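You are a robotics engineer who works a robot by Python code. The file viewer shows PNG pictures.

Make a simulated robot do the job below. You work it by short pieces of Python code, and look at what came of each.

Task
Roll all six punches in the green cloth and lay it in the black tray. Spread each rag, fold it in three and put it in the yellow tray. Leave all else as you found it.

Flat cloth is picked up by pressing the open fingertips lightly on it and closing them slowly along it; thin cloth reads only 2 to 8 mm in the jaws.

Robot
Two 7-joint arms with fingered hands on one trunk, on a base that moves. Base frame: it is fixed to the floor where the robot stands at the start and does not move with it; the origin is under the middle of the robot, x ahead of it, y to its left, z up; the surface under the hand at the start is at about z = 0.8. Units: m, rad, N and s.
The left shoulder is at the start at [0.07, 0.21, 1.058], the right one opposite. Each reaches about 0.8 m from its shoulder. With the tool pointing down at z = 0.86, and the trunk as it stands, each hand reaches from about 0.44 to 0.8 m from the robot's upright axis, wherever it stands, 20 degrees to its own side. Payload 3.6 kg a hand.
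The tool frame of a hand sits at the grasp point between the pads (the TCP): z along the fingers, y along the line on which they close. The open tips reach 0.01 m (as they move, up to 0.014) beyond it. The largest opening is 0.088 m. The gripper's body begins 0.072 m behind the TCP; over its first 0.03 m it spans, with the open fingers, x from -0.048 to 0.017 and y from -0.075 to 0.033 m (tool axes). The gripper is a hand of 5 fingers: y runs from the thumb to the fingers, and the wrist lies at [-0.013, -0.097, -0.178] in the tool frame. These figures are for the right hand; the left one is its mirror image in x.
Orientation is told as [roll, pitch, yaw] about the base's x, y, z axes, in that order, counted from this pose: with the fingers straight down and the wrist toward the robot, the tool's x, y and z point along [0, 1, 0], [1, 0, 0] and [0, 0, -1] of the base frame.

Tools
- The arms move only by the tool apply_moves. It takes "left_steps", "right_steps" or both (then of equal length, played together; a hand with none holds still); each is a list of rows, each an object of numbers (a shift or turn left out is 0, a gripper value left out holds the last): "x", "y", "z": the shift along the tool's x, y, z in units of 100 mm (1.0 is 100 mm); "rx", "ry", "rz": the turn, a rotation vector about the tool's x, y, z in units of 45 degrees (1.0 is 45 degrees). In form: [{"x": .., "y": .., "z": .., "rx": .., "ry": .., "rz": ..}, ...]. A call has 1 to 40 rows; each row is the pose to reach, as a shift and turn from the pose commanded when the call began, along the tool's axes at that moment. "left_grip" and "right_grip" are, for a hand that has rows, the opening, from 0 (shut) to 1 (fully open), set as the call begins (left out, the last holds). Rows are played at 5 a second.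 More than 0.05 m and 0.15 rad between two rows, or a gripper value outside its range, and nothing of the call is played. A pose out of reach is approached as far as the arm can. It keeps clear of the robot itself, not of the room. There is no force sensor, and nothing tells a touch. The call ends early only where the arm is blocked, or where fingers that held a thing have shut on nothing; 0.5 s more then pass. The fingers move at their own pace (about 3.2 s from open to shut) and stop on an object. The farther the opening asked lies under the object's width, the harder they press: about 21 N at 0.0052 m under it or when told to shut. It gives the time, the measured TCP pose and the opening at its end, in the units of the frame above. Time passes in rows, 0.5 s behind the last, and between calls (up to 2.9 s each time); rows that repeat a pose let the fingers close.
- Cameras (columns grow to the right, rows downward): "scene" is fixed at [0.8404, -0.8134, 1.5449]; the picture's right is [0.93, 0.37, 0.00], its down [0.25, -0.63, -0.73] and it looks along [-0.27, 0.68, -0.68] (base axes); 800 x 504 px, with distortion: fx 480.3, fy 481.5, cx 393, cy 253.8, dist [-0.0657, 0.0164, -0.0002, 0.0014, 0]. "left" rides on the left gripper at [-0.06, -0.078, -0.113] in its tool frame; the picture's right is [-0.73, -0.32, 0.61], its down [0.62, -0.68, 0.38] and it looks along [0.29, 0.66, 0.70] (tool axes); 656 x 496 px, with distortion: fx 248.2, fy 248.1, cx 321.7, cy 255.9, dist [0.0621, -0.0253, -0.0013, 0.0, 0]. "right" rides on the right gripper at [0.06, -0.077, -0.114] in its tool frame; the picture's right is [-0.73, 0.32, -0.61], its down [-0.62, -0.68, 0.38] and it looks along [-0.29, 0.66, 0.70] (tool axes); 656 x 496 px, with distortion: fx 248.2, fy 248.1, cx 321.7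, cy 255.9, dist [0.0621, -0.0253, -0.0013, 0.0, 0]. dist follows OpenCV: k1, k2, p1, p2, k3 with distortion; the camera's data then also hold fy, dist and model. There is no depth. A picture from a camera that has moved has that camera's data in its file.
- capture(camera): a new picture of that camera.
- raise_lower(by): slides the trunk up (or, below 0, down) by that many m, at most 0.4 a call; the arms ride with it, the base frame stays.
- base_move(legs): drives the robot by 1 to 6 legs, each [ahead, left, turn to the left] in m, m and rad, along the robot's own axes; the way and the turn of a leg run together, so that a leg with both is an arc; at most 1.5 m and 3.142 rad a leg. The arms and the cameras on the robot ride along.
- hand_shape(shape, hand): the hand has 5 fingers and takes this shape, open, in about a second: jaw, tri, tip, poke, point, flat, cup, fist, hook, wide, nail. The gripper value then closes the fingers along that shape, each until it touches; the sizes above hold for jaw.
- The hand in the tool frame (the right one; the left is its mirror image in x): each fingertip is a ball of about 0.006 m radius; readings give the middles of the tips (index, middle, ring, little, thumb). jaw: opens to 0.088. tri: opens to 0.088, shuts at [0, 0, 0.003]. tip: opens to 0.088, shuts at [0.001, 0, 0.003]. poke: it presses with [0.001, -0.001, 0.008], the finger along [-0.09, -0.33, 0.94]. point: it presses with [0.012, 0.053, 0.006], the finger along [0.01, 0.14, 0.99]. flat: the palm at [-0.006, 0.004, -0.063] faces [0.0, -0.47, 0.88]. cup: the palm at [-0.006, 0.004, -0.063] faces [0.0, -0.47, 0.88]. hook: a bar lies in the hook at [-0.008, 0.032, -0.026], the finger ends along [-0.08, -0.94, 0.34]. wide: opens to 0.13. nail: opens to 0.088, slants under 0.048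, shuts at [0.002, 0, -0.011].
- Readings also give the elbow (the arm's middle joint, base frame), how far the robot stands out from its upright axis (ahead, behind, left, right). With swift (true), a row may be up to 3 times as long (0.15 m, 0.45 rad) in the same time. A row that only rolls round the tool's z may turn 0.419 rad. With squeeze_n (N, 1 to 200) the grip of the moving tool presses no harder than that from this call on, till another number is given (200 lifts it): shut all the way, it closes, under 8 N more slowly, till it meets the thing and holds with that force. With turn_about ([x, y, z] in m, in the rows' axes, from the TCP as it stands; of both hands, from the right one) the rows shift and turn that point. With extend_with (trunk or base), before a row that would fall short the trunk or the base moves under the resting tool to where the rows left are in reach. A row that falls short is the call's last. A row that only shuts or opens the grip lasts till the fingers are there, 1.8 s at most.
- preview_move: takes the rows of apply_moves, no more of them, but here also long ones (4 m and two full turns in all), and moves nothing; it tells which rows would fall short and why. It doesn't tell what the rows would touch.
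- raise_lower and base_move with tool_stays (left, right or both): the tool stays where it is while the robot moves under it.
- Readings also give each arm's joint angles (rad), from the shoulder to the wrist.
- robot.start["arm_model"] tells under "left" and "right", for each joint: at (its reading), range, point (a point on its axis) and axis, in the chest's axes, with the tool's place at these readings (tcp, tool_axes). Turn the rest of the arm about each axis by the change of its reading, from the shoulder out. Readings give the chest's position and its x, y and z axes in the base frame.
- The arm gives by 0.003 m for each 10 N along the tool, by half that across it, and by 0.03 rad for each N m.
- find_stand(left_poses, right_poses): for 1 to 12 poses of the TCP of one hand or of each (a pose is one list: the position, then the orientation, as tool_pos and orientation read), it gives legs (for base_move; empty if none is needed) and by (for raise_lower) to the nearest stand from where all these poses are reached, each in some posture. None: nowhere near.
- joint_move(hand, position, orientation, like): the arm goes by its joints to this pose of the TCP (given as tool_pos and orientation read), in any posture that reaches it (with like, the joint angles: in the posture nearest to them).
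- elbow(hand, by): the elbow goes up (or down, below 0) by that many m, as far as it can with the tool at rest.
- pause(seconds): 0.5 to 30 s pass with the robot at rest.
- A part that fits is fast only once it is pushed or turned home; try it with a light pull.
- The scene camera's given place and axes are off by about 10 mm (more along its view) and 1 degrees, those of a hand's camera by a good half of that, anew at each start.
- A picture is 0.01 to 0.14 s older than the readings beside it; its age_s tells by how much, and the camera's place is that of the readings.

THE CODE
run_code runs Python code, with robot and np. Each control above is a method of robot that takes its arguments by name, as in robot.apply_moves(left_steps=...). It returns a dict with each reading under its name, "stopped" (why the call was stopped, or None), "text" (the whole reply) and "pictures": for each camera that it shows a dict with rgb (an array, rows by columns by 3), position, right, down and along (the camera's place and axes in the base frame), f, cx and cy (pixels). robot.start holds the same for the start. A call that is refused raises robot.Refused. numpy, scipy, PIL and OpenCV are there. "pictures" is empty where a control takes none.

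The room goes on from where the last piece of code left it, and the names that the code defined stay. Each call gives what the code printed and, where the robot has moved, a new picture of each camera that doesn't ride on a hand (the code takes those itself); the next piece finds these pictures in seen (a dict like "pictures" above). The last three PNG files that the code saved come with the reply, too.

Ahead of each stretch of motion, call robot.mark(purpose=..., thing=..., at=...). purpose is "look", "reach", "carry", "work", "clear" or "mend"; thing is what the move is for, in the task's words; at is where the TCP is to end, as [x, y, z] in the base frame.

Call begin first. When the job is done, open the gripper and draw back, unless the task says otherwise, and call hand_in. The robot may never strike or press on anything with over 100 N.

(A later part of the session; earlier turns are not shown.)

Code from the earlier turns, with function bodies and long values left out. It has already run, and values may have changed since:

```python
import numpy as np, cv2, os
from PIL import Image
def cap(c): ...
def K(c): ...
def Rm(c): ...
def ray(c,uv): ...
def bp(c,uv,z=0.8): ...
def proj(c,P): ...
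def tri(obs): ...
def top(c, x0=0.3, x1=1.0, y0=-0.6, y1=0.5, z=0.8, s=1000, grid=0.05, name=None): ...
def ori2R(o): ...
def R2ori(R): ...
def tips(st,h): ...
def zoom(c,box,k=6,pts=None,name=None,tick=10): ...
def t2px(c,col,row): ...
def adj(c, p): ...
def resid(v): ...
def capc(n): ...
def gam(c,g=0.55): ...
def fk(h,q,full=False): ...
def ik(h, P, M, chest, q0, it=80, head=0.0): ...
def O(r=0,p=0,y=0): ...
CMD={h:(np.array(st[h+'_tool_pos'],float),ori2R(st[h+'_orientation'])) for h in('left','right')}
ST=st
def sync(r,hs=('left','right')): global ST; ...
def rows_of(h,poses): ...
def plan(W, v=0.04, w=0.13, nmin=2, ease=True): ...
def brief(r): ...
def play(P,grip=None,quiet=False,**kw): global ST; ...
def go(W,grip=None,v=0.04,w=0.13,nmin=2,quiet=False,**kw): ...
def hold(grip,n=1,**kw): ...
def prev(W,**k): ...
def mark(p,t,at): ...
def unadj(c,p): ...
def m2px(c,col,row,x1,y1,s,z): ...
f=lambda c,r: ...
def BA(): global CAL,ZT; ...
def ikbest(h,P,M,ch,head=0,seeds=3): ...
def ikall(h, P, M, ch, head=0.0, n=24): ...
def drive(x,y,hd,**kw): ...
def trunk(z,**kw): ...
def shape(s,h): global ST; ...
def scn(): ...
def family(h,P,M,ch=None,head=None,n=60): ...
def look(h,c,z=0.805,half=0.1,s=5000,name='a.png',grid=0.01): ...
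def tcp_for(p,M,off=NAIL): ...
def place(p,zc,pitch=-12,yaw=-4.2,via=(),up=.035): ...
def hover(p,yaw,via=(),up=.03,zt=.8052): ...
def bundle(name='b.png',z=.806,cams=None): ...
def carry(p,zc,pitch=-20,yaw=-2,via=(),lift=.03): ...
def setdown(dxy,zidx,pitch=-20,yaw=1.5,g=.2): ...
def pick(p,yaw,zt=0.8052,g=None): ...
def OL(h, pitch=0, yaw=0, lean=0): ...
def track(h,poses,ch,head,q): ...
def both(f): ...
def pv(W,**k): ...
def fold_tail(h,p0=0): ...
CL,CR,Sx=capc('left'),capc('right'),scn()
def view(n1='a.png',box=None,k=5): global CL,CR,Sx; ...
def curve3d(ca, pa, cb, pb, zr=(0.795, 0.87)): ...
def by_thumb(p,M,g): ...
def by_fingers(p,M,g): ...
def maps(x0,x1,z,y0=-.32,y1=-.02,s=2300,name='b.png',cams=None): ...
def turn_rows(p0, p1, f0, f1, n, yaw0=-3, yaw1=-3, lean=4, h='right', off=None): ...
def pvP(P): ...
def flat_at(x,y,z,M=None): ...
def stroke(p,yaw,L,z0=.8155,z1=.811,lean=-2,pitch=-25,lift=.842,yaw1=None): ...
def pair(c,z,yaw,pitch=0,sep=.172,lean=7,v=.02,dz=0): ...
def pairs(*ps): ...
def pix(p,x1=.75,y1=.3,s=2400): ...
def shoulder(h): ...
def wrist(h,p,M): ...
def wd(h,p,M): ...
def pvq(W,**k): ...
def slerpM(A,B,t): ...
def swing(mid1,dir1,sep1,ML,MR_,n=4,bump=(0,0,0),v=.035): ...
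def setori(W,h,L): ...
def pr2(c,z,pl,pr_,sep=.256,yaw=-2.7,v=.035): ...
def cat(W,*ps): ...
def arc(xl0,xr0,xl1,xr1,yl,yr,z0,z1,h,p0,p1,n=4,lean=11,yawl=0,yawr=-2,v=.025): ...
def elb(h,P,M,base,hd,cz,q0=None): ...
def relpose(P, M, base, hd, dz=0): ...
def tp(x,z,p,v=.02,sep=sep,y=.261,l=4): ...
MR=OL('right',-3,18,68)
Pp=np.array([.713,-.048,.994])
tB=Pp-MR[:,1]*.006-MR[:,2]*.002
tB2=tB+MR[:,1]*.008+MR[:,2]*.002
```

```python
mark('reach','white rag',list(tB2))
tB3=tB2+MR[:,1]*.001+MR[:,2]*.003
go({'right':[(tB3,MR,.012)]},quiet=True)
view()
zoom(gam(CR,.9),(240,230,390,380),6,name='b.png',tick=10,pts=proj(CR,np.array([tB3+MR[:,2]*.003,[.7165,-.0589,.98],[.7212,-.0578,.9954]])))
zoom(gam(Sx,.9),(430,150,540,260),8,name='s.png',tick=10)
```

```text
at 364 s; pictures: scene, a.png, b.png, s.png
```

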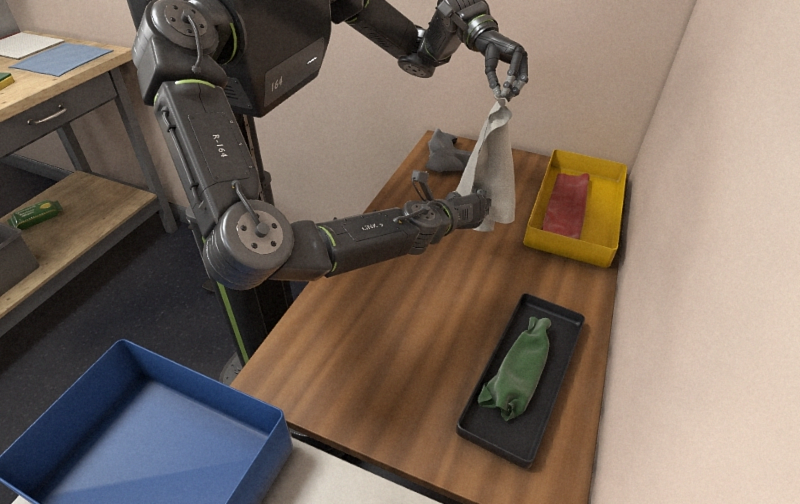

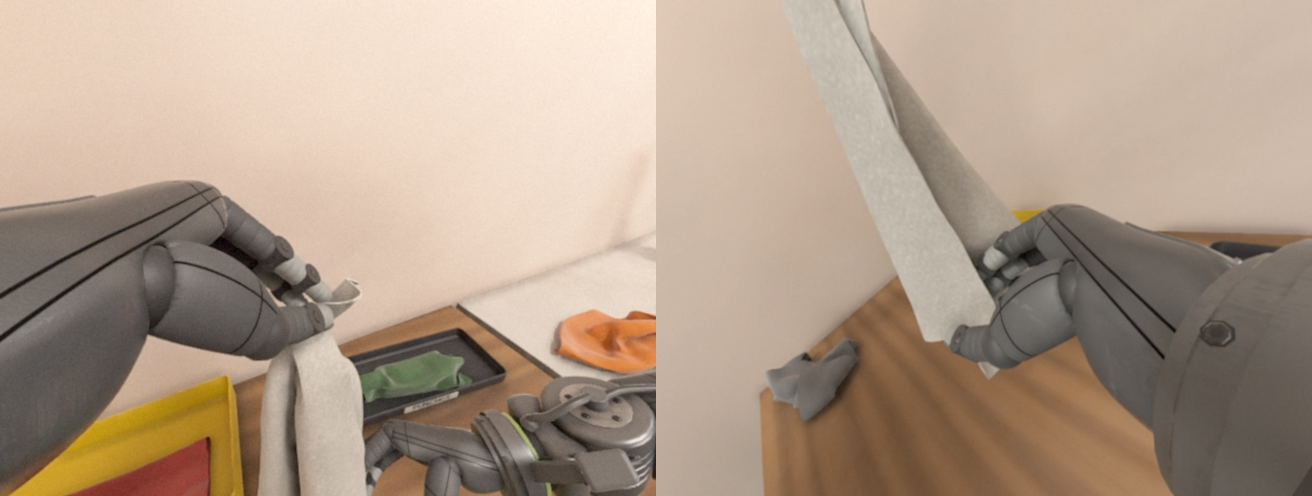

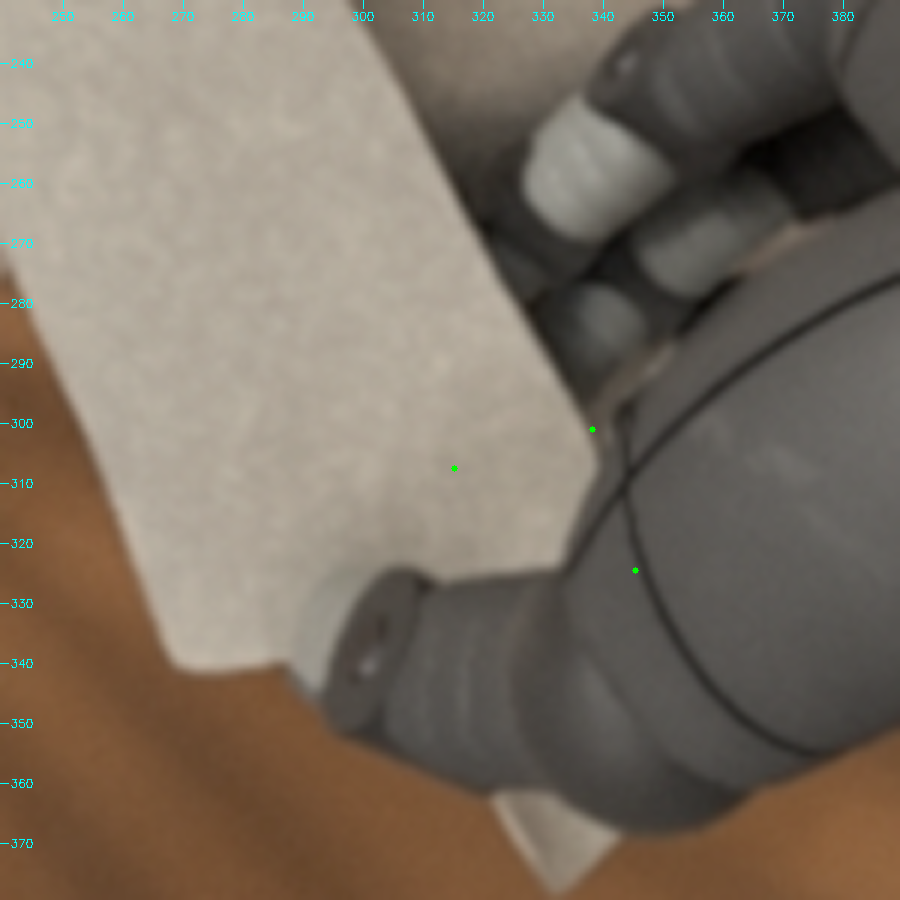

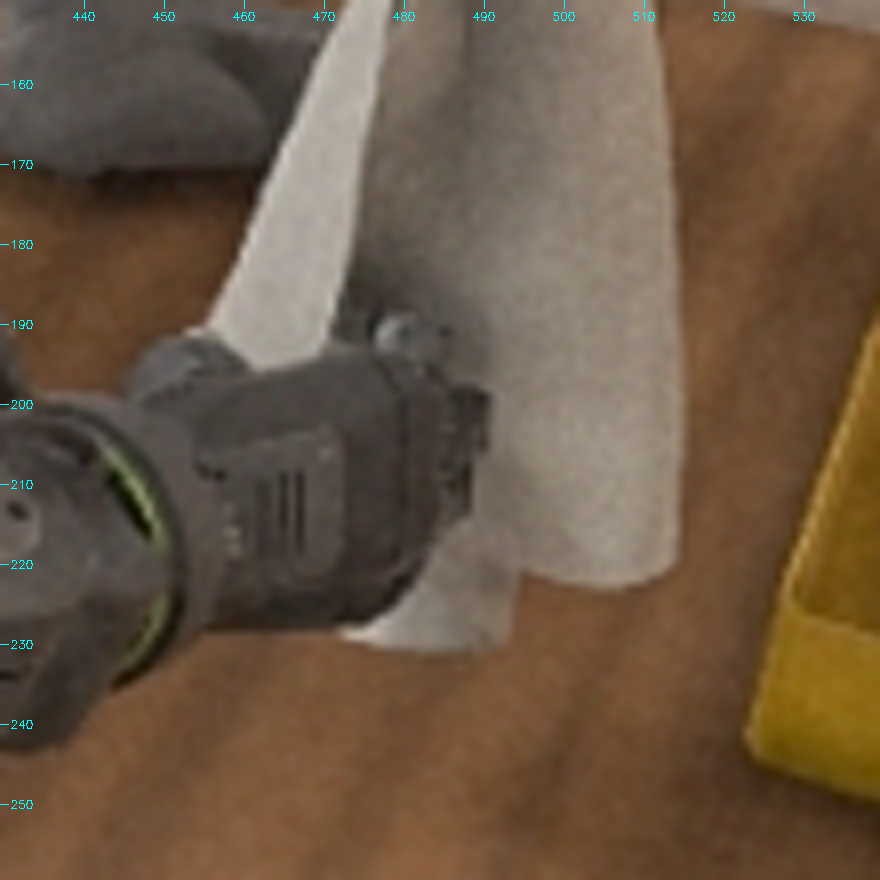

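```python
hold({'right':0},2,squeeze_n=12,quiet=True)
d=np.linalg.norm(CMD['left'][0]-CMD['right'][0]);print(d)
SEP=d+.003
W=swing([.785,-.10,1.10],[0,1,0],SEP,OL('left',-18,0,30),OL('right',-18,0,24),bump=(.0,0,.02))
print([round(float(wd(h,w[0],w[1])),3) for h in W for w in W[h]])
if pv(W):
    mark('work','white rag',[.785,-.10,1.10])
    go(W)
    view(box=(400,100,620,380),k=3)
```

```text
0.2161788444816004
[0.298, 0.302, 0.308, 0.322, 0.406, 0.371, 0.348, 0.335]
9 ['every row is in reach']
t=369.0 stopped=None
 l [0.7846 0.0086 1.1003] ori[-29.9 -18.1  -0.2] w=0.0000 el[0.46 0.31 1.1 ] q[ 0.36  0.72 -0.51  2.22  0.44 -1.03  1.04]
 r [ 0.7843 -0.2094  1.1008] ori[ 24.  -18.1  -0.1] w=0.0000 el[ 0.52 -0.53  1.35] q[ 1.78  0.89 -2.17  2.17  0.18 -0.74  2.12] 
 chest [0.2674, -0.0834, 1.3192] base [0.2652, -0.0839, -0.045]
at 369 s; pictures: scene, a.png, s.png
```

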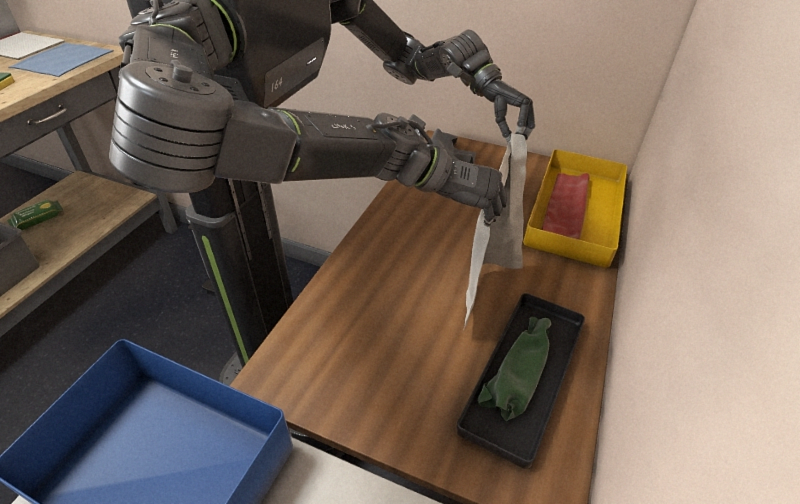

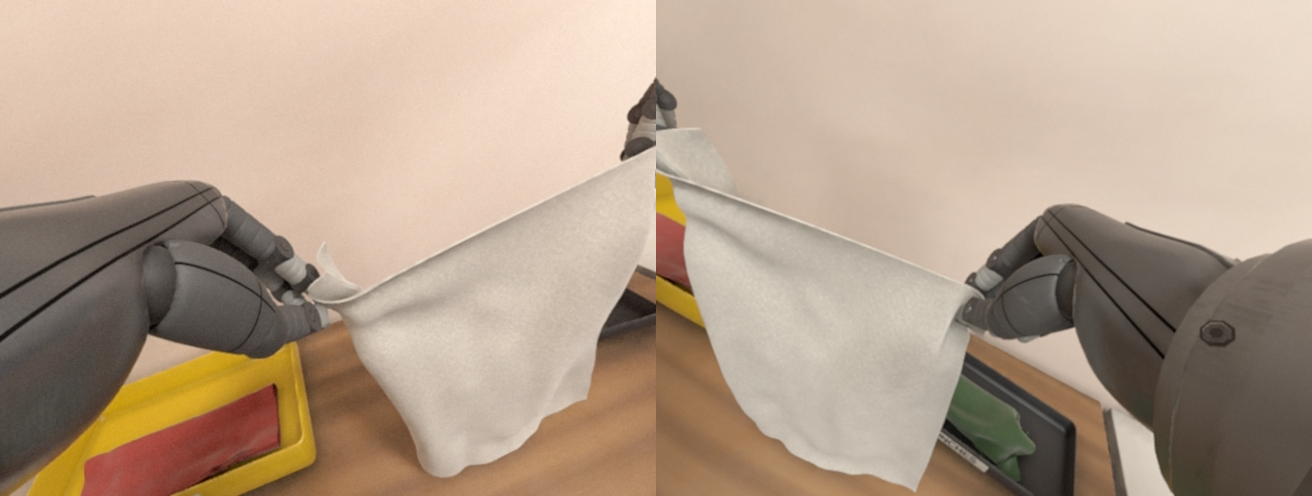

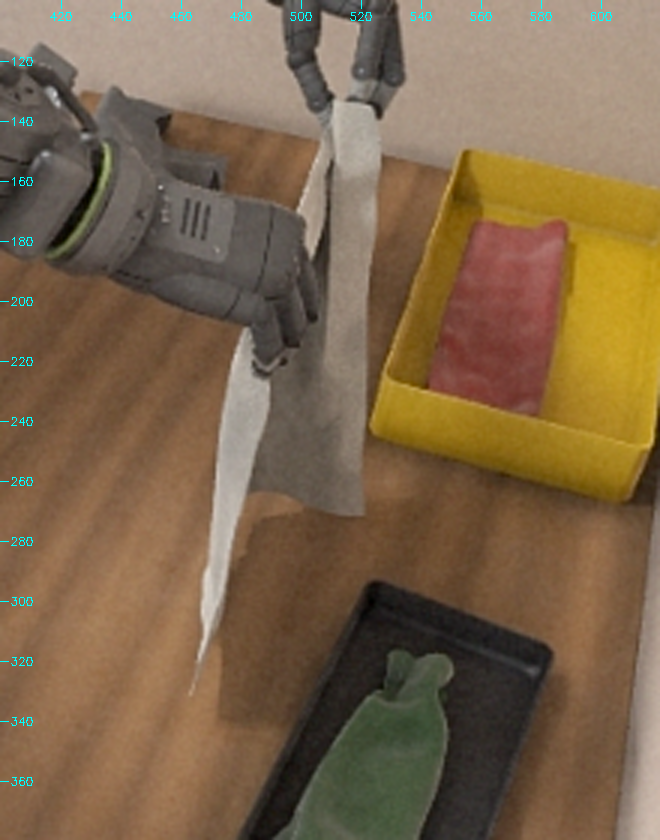

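```python
print(tri([(Sx,(521,271)),(Sx,(521,271))]) if 0 else '', tri([(Sx,(463.5,331)),(CR,(261,492))]))
for Lo in [[(5,60,45),(8,62,40),(10,62,30),(15,60,20),(18,55,12)],[(0,70,60),(5,70,50),(10,65,35),(15,55,20),(15,45,12)],[(15,65,30),(15,65,30),(18,65,25),(20,60,18),(20,55,12)]]:
    W=cat({},pr2((.79,-.10),1.095,Lo[0],(-18,0,24),sep=SEP,yaw=0))
    W2=cat(W,pr2((.72,-.10),1.04,Lo[1],(-18,0,22),sep=SEP,yaw=0),pr2((.63,-.10),.95,Lo[2],(-20,0,18),sep=SEP,yaw=0),pr2((.55,-.10),.865,Lo[3],(-24,0,14),sep=SEP,yaw=0),pr2((.50,-.10),.817,Lo[4],(-26,0,12),sep=SEP,yaw=0))
    print(pvq(W),pvq(W2))
```

```text
(array([ 0.7797, -0.2449,  0.8292]), [array([-0.6,  0.1]), array([ 0.1, -1.4])])
(False, 10, "left hand would fall short: row 8, 9, 10 (row 8: the arm would meet the robot's body; short by 0.001 m and 0.087 rad; the last pose is in reach with the trunk moved by -0") (False, 30, "left hand would fall short: row 11, 12, 13, 14, 15, 16, 17, 18, 19, 20, 21, 22, 23, 24, 25, 26, 27, 28, 29, 30 (row 11: the arm would meet the robot's body; short by 0.00")
(True, 11, 'every row is in reach') (True, 33, 'every row is in reach')
(True, 11, 'every row is in reach') (False, 33, 'left hand would fall short: row 17, 18, 19, 20, 21, 22, 23, 24, 25, 26, 27, 28, 29, 30, 31, 32, 33 (row 17: joint 6, 7 at its end (1 is at the shoulder); short by 0.019 m')
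at 372 s; pictures: scene
```

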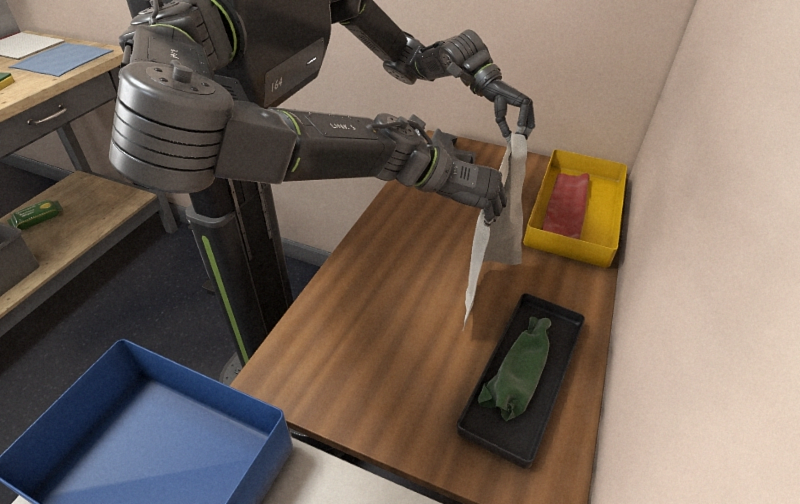

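```python
W=cat({},pr2((.79,-.10),1.097,(0,70,60),(-18,0,24),sep=SEP,yaw=0))
go(W)
view(box=(400,100,620,380),k=3)
```

```text
t=374.4 stopped=None
 l [0.7886 0.0081 1.0979] ori[-60.1  -0.4  70.3] w=0.0000 el[0.39 0.1  1.02] q[ 0.08 -0.02 -0.5   2.16 -0.82 -1.39  1.93]
 r [ 0.7891 -0.2099  1.0975] ori[ 24.1 -18.1  -0.2] w=0.0000 el[ 0.53 -0.53  1.34] q[ 1.76  0.88 -2.16  2.15  0.18 -0.73  2.12] 
 chest [0.2671, -0.0843, 1.3199] base [0.2652, -0.0839, -0.045]
at 375 s; pictures: scene, a.png, s.png
```

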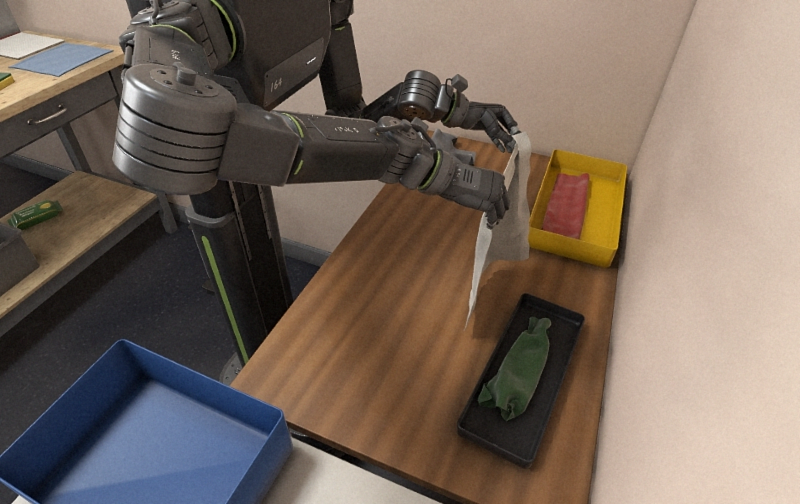

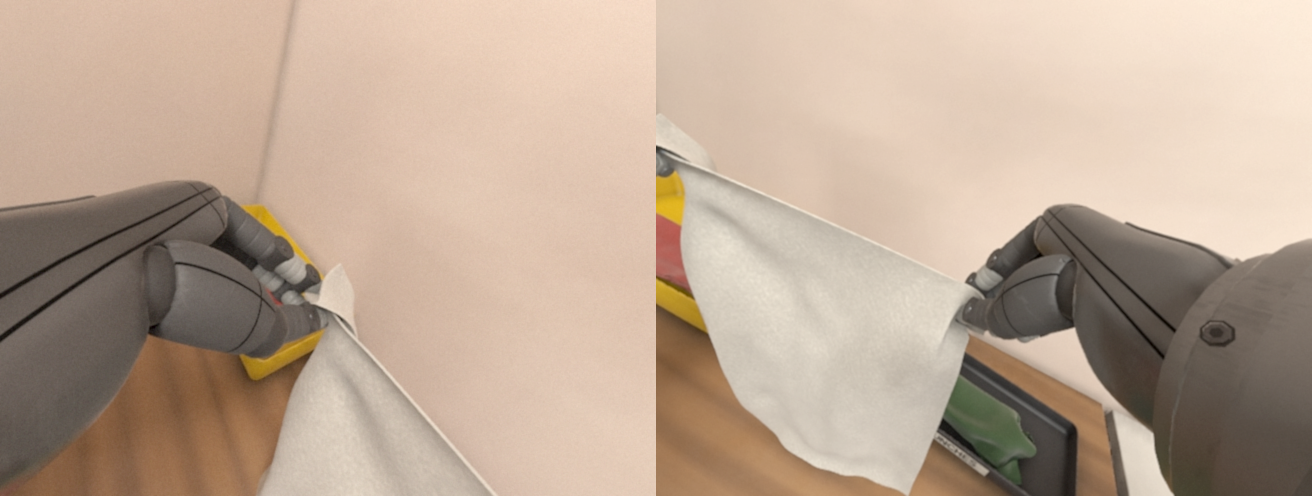

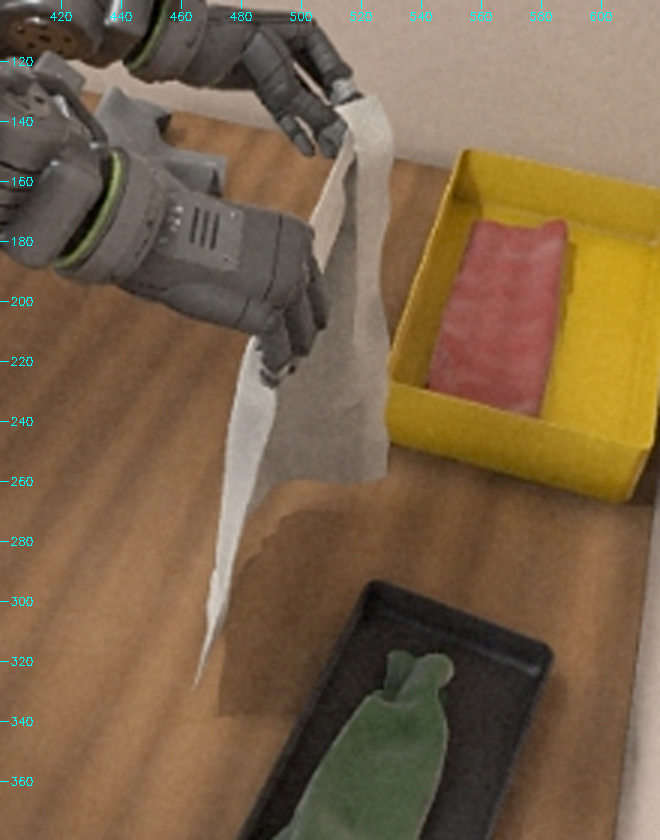

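```python
def pr3(c,z,pl,pr_,dz=0,**k):
    p=pr2(c,z,pl,pr_,**k);p['left']=(p['left'][0]+[0,0,dz],)+p['left'][1:];return p
W=cat({},pr3((.785,-.107),1.074,(0,70,60),(-18,0,24),dz=-.012,sep=SEP,yaw=0,v=.012),pr3((.75,-.15),1.058,(0,70,58),(-18,0,23),dz=-.016,sep=SEP,yaw=0,v=.014),pr3((.712,-.18),1.034,(3,70,54),(-18,0,22),dz=-.014,sep=SEP,yaw=0,v=.016))
W2=cat(W,pr2((.63,-.19),.95,(10,62,38),(-20,0,18),sep=SEP,yaw=0),pr2((.55,-.19),.865,(15,50,22),(-24,0,14),sep=SEP,yaw=0),pr2((.50,-.19),.817,(15,40,12),(-26,0,12),sep=SEP,yaw=0))
print(pvq(W),pvq(W2))
```

```text
(True, 12, 'every row is in reach') (True, 21, 'every row is in reach')
at 378 s; pictures: scene
```

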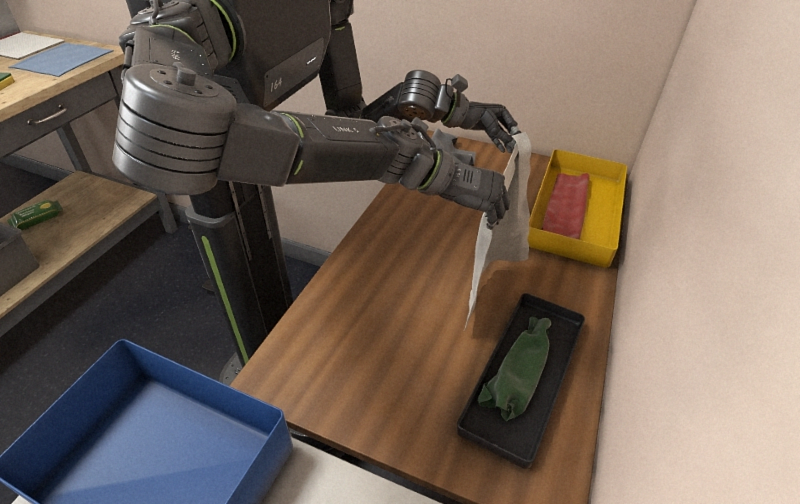

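```python
mark('work','white rag',[.50,-.19,.817])
go(W)
view(box=(380,170,560,390),k=4)
```

```text
t=380.6 stopped=None
 l [ 0.7114 -0.0717  1.0208] ori[-54.    2.8  70.3] w=0.0000 el[0.33 0.07 1.02] q[-0.12 -0.11 -0.72  2.05 -1.06 -1.42  2.12]
 r [ 0.7113 -0.2908  1.0343] ori[ 22.  -18.2  -0.1] w=0.0000 el[ 0.43 -0.58  1.3 ] q[ 1.49  1.25 -2.13  2.29 -0.15 -0.66  2.05] 
 chest [0.2657, -0.0854, 1.3203] base [0.2652, -0.0839, -0.045]
at 381 s; pictures: scene, a.png, s.png
```

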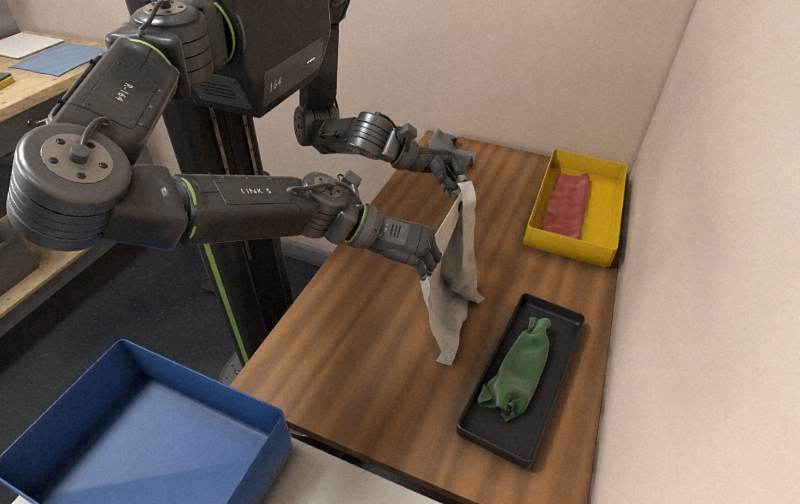

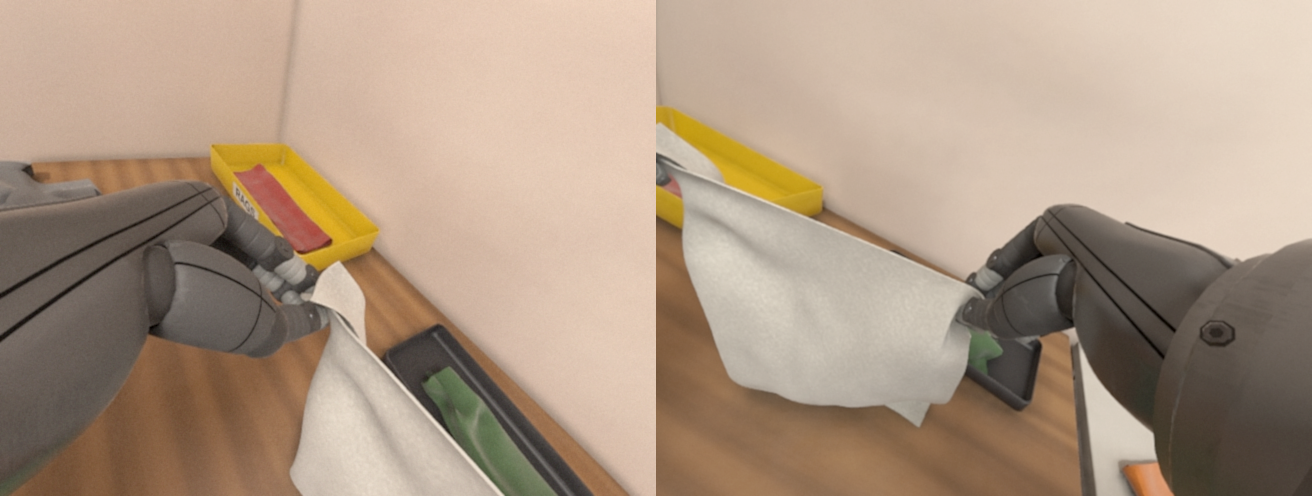

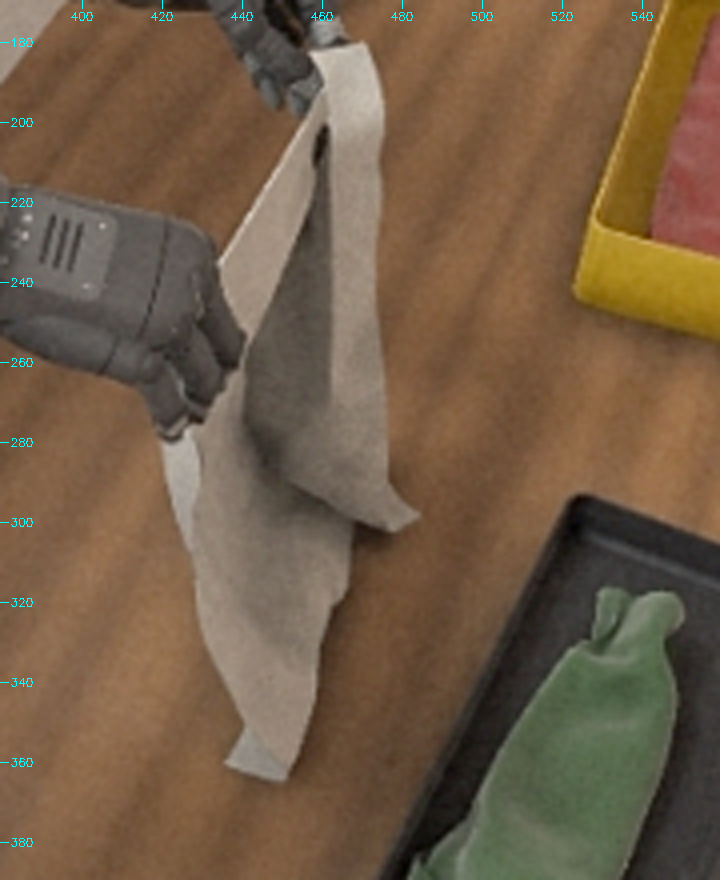

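```python
W=cat({},pr2((.63,-.195),.95,(10,64,40),(-20,0,18),sep=SEP,yaw=0),pr2((.55,-.2),.865,(15,54,24),(-24,0,14),sep=SEP,yaw=0),pr2((.50,-.2),.818,(15,45,12),(-26,0,12),sep=SEP,yaw=0,v=.025))
if pv(W):
    go(W)
    view(box=(280,200,520,400),k=4)
    Image.fromarray(top(gam(Sx,.9),.42,.84,-.38,.04,z=.803,s=2000,grid=.02)).save('b.png')
```

```text
11 ['every row is in reach']
t=385.1 stopped=None
 l [ 0.4998 -0.0909  0.8181] ori[-11.9  14.7  45.2] w=0.0000 el[0.21 0.1  1.04] q[-0.5  -0.02 -0.72  1.93 -0.72 -1.36  1.63]
 r [ 0.4991 -0.3104  0.8178] ori[ 12.  -26.1   0. ] w=0.0000 el[ 0.36 -0.55  1.15] q[ 0.34  1.04 -1.94  1.9  -1.25 -1.23  2.46] 
 chest [0.2644, -0.0849, 1.3202] base [0.2652, -0.0839, -0.045]
at 385 s; pictures: scene, a.png, s.png, b.png
```

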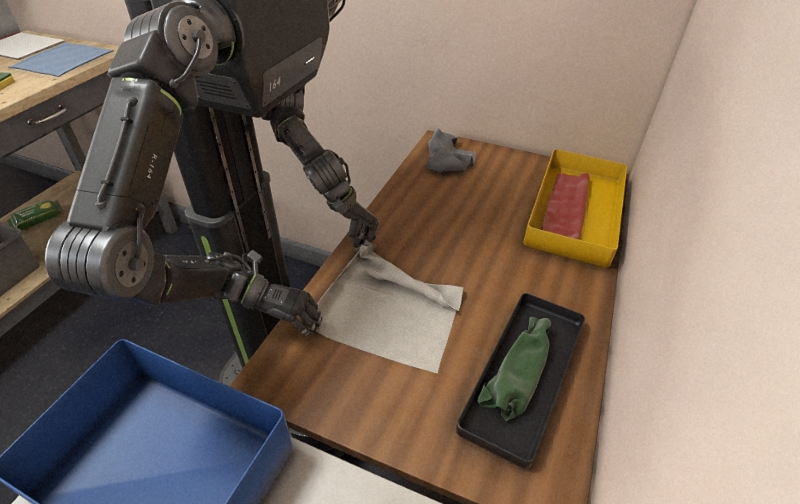

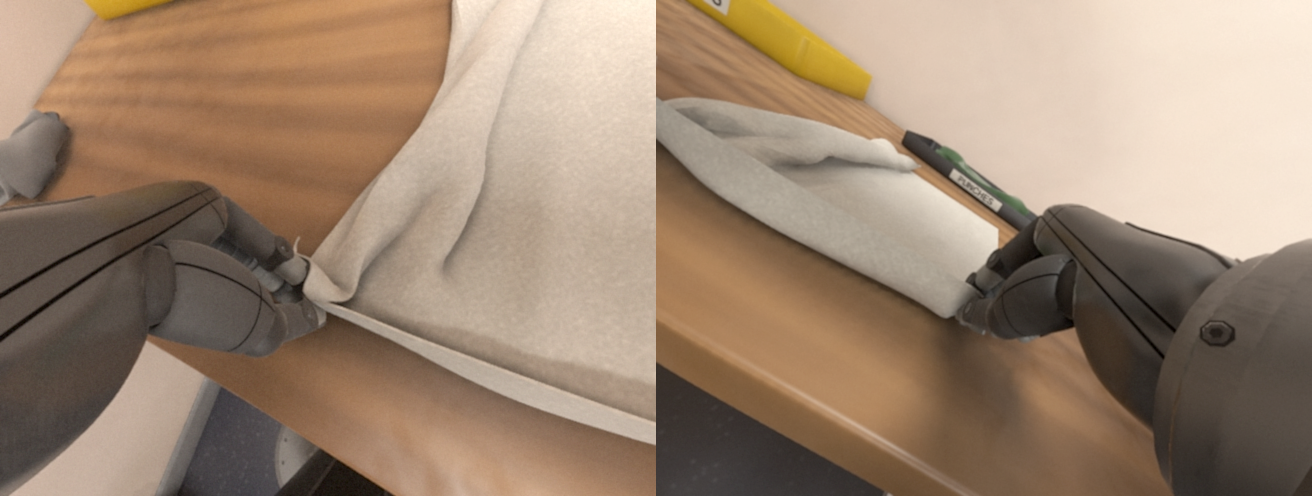

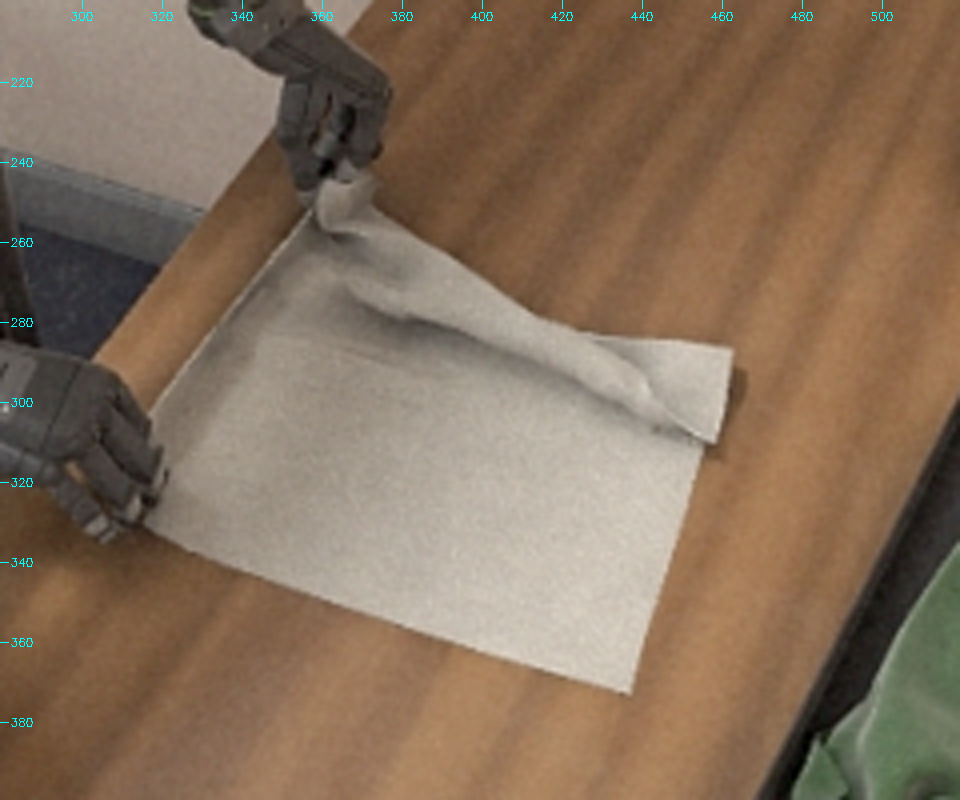

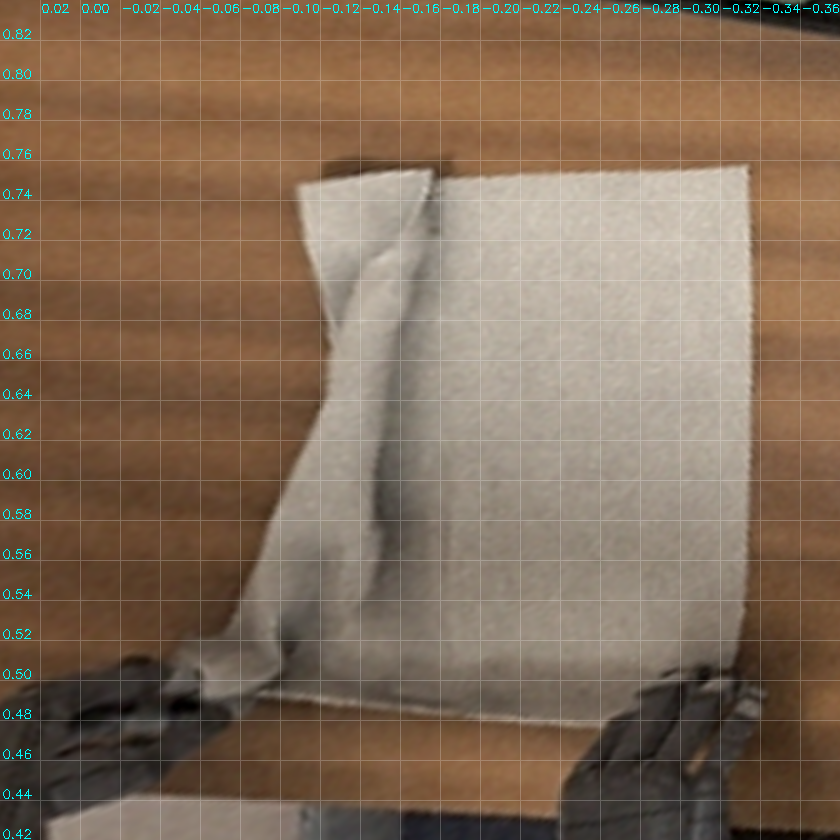

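```python
mark('clear','white rag',[.49,-.2,.85])
W={'left':[([.498,-.088,.821],OL('left',14,42,10),.004),([.493,-.08,.832],OL('left',12,36,9),.008)],
   'right':[([.498,-.31,.821],OL('right',-22,0,11),.004),([.491,-.312,.832],OL('right',-15,0,10),.008)]}
go(W,grip={'left':.38,'right':.38},quiet=True)
mark('reach','white rag',[.728,-.22,.808])
W={'left':[([.51,-.08,.865],OL('left',8,25,8),.03),([.61,-.10,.875],OL('left',4,10,8),.04),([.715,-.125,.86],OL('left',2,0,7),.035)],
   'right':[([.51,-.312,.865],OL('right',-10,0,9),.03),([.61,-.312,.875],OL('right',-3,0,8),.04),([.725,-.31,.86],OL('right',2,0,7),.035)]}
if pv(W): go(W)
view(box=(280,200,520,400),k=4)
maps(.58,.8,.805,y0=-.36,y1=-.04,s=2000)
```

```text
9 ['every row is in reach']
t=389.1 stopped=None
 l [ 0.715  -0.1257  0.8605] ori[-6.8  1.8 -0.1] w=0.0325 el[0.4  0.1  1.02] q[ 0.11 -0.02 -0.65  1.65 -0.28 -1.21  0.78]
 r [ 0.7253 -0.3102  0.8609] ori[ 7.2  1.9 -0.1] w=0.0328 el[ 0.48 -0.53  1.21] q[ 1.01  0.93 -1.8   1.79  0.29 -0.71  1.55] 
 chest [0.2664, -0.0849, 1.3201] base [0.2652, -0.0839, -0.045]
at 389 s; pictures: scene, a.png, s.png, b.png
```

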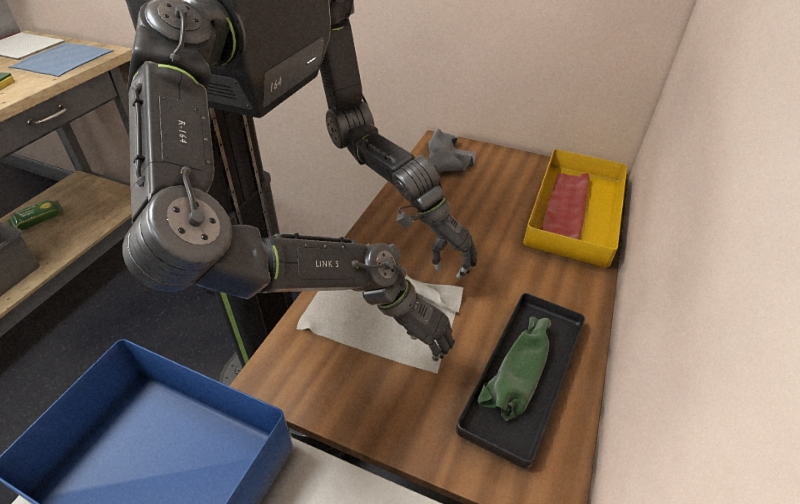

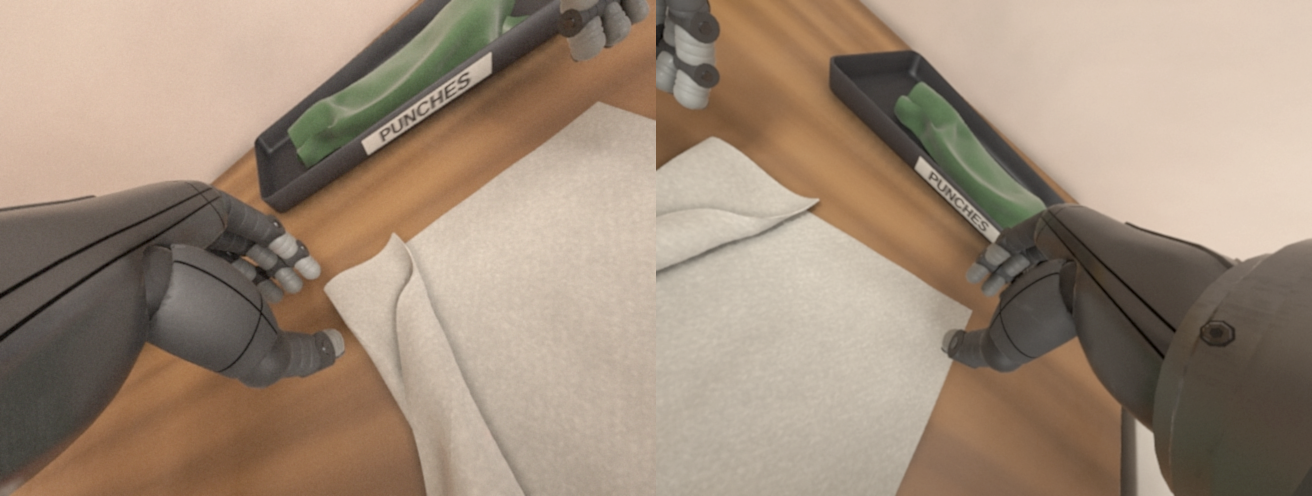

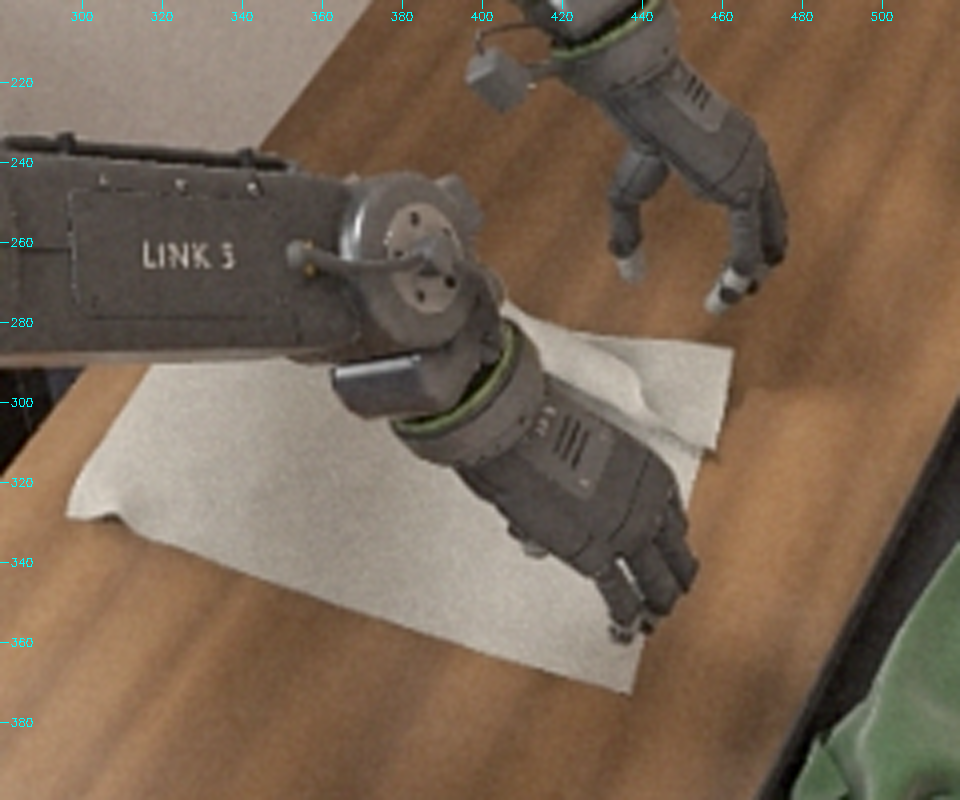

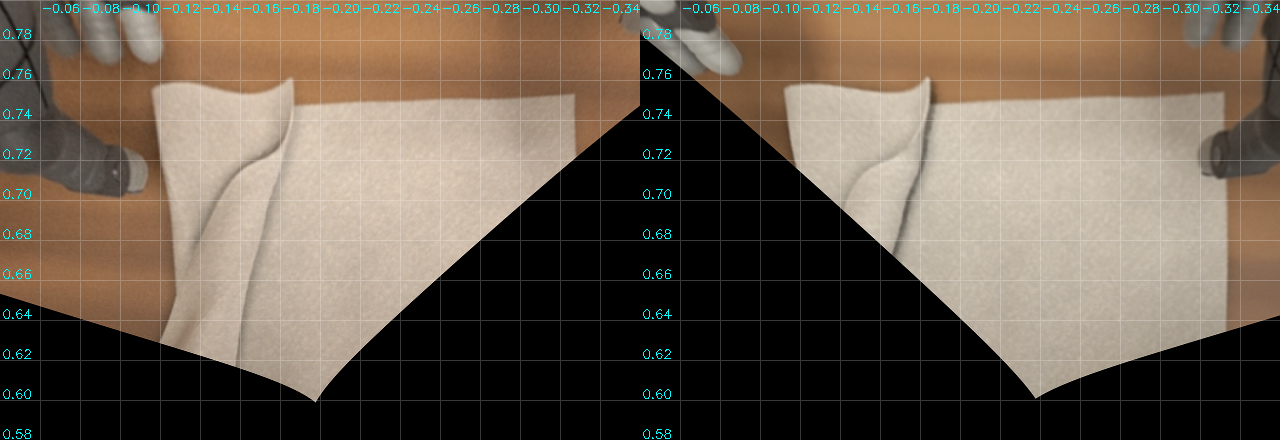

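```python
MS=OL('left',22,-70,2);gS=.42
MRp=OL('right',0,1,5)
def fs(x,y,z): return by_fingers([x,y,z],MS,gS)
W={'left':[([.715,-.15,.855],OL('left',12,-38,4),.03),(fs(.722,-.203,.828),MS,.025),(fs(.722,-.203,.8105),MS,.008)],
   'right':[([.729,-.306,.84],OL('right',1,0,6),.02),([.731,-.303,.82],MRp,.015),([.731,-.303,.808],MRp,.006)]}
W2={'left':W['left']+[(fs(.722,-.05,.8105),MS,.02)],'right':W['right']+[W['right'][-1]]}
print(pvq(W2))
if pv(W):
    mark('work','white rag',list(fs(.722,-.05,.8105)))
    go(W,grip={'left':gS})
    print(tips(ST,'left'))
    view(box=(380,220,520,400),k=5)
```

```text
(True, 25, 'every row is in reach')
16 ['every row is in reach']
t=393.1 stopped=None
 l [ 0.7154 -0.1831  0.8222] ori[ -2.1  22.2 -69.9] w=0.0371 el[0.56 0.08 1.11] q[ 0.79 -0.03 -1.31  0.97  0.85 -1.09 -0.19]
 r [ 0.7321 -0.3032  0.8106] ori[ 5.  -0.2  1.2] w=0.0339 el[ 0.49 -0.51  1.17] q[ 0.91  0.82 -1.8   1.62  0.13 -0.67  1.64] 
 chest [0.2666, -0.0845, 1.3199] base [0.2652, -0.0839, -0.045]
[[ 0.7182 -0.2051  0.8102]
 [ 0.7315 -0.2006  0.8094]
 [ 0.7447 -0.1976  0.8122]
 [ 0.7592 -0.1974  0.8202]
 [ 0.7071 -0.1611  0.8297]]
at 393 s; pictures: scene, a.png, s.png
```

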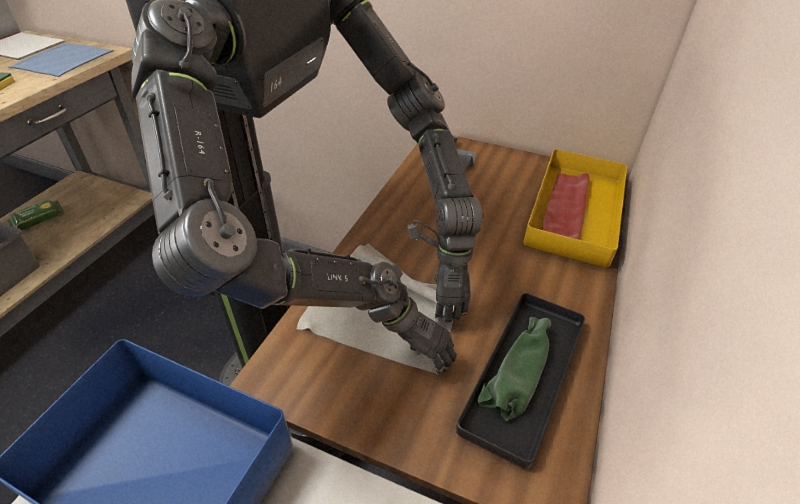

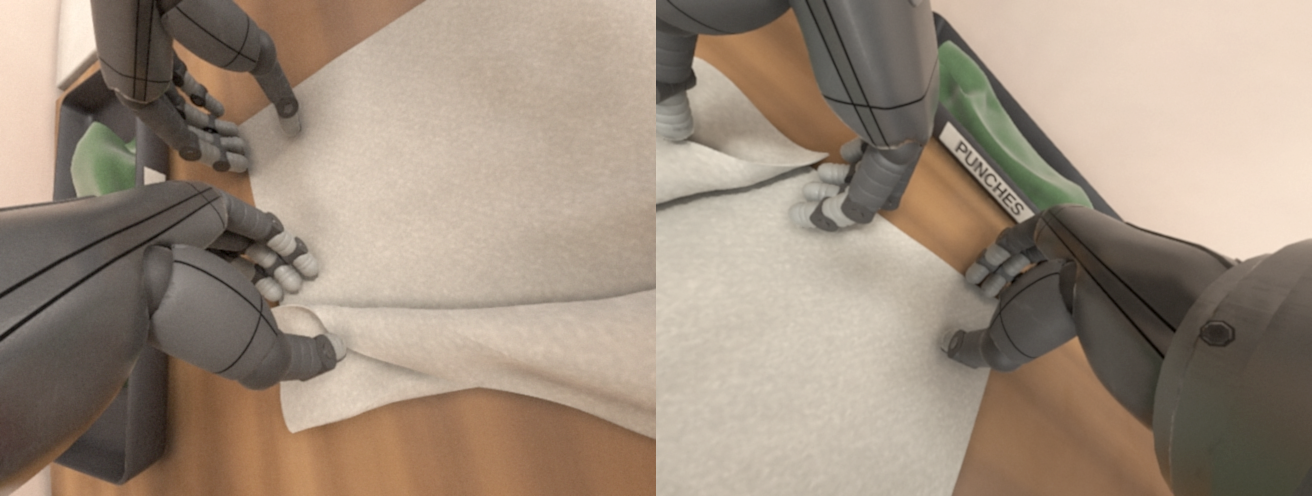

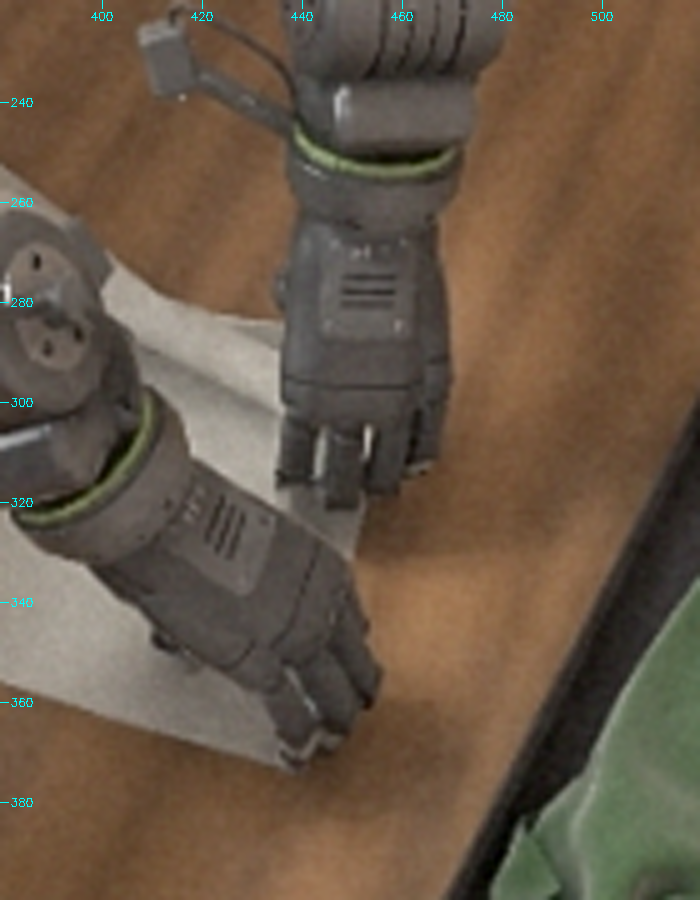

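```python
W={'left':[(fs(.718,-.12,.8105),MS,.02),(fs(.712,-.05,.8108),MS,.02),(fs(.712,-.03,.825),MS,.018)]}
go(W,quiet=True)
view(box=(300,210,520,400),k=4)
Image.fromarray(top(gam(CL,.9),.42,.8,-.36,.02,z=.803,s=2000,grid=.02)).save('b.png')
```

```text
at 396 s; pictures: scene, a.png, s.png, b.png
```

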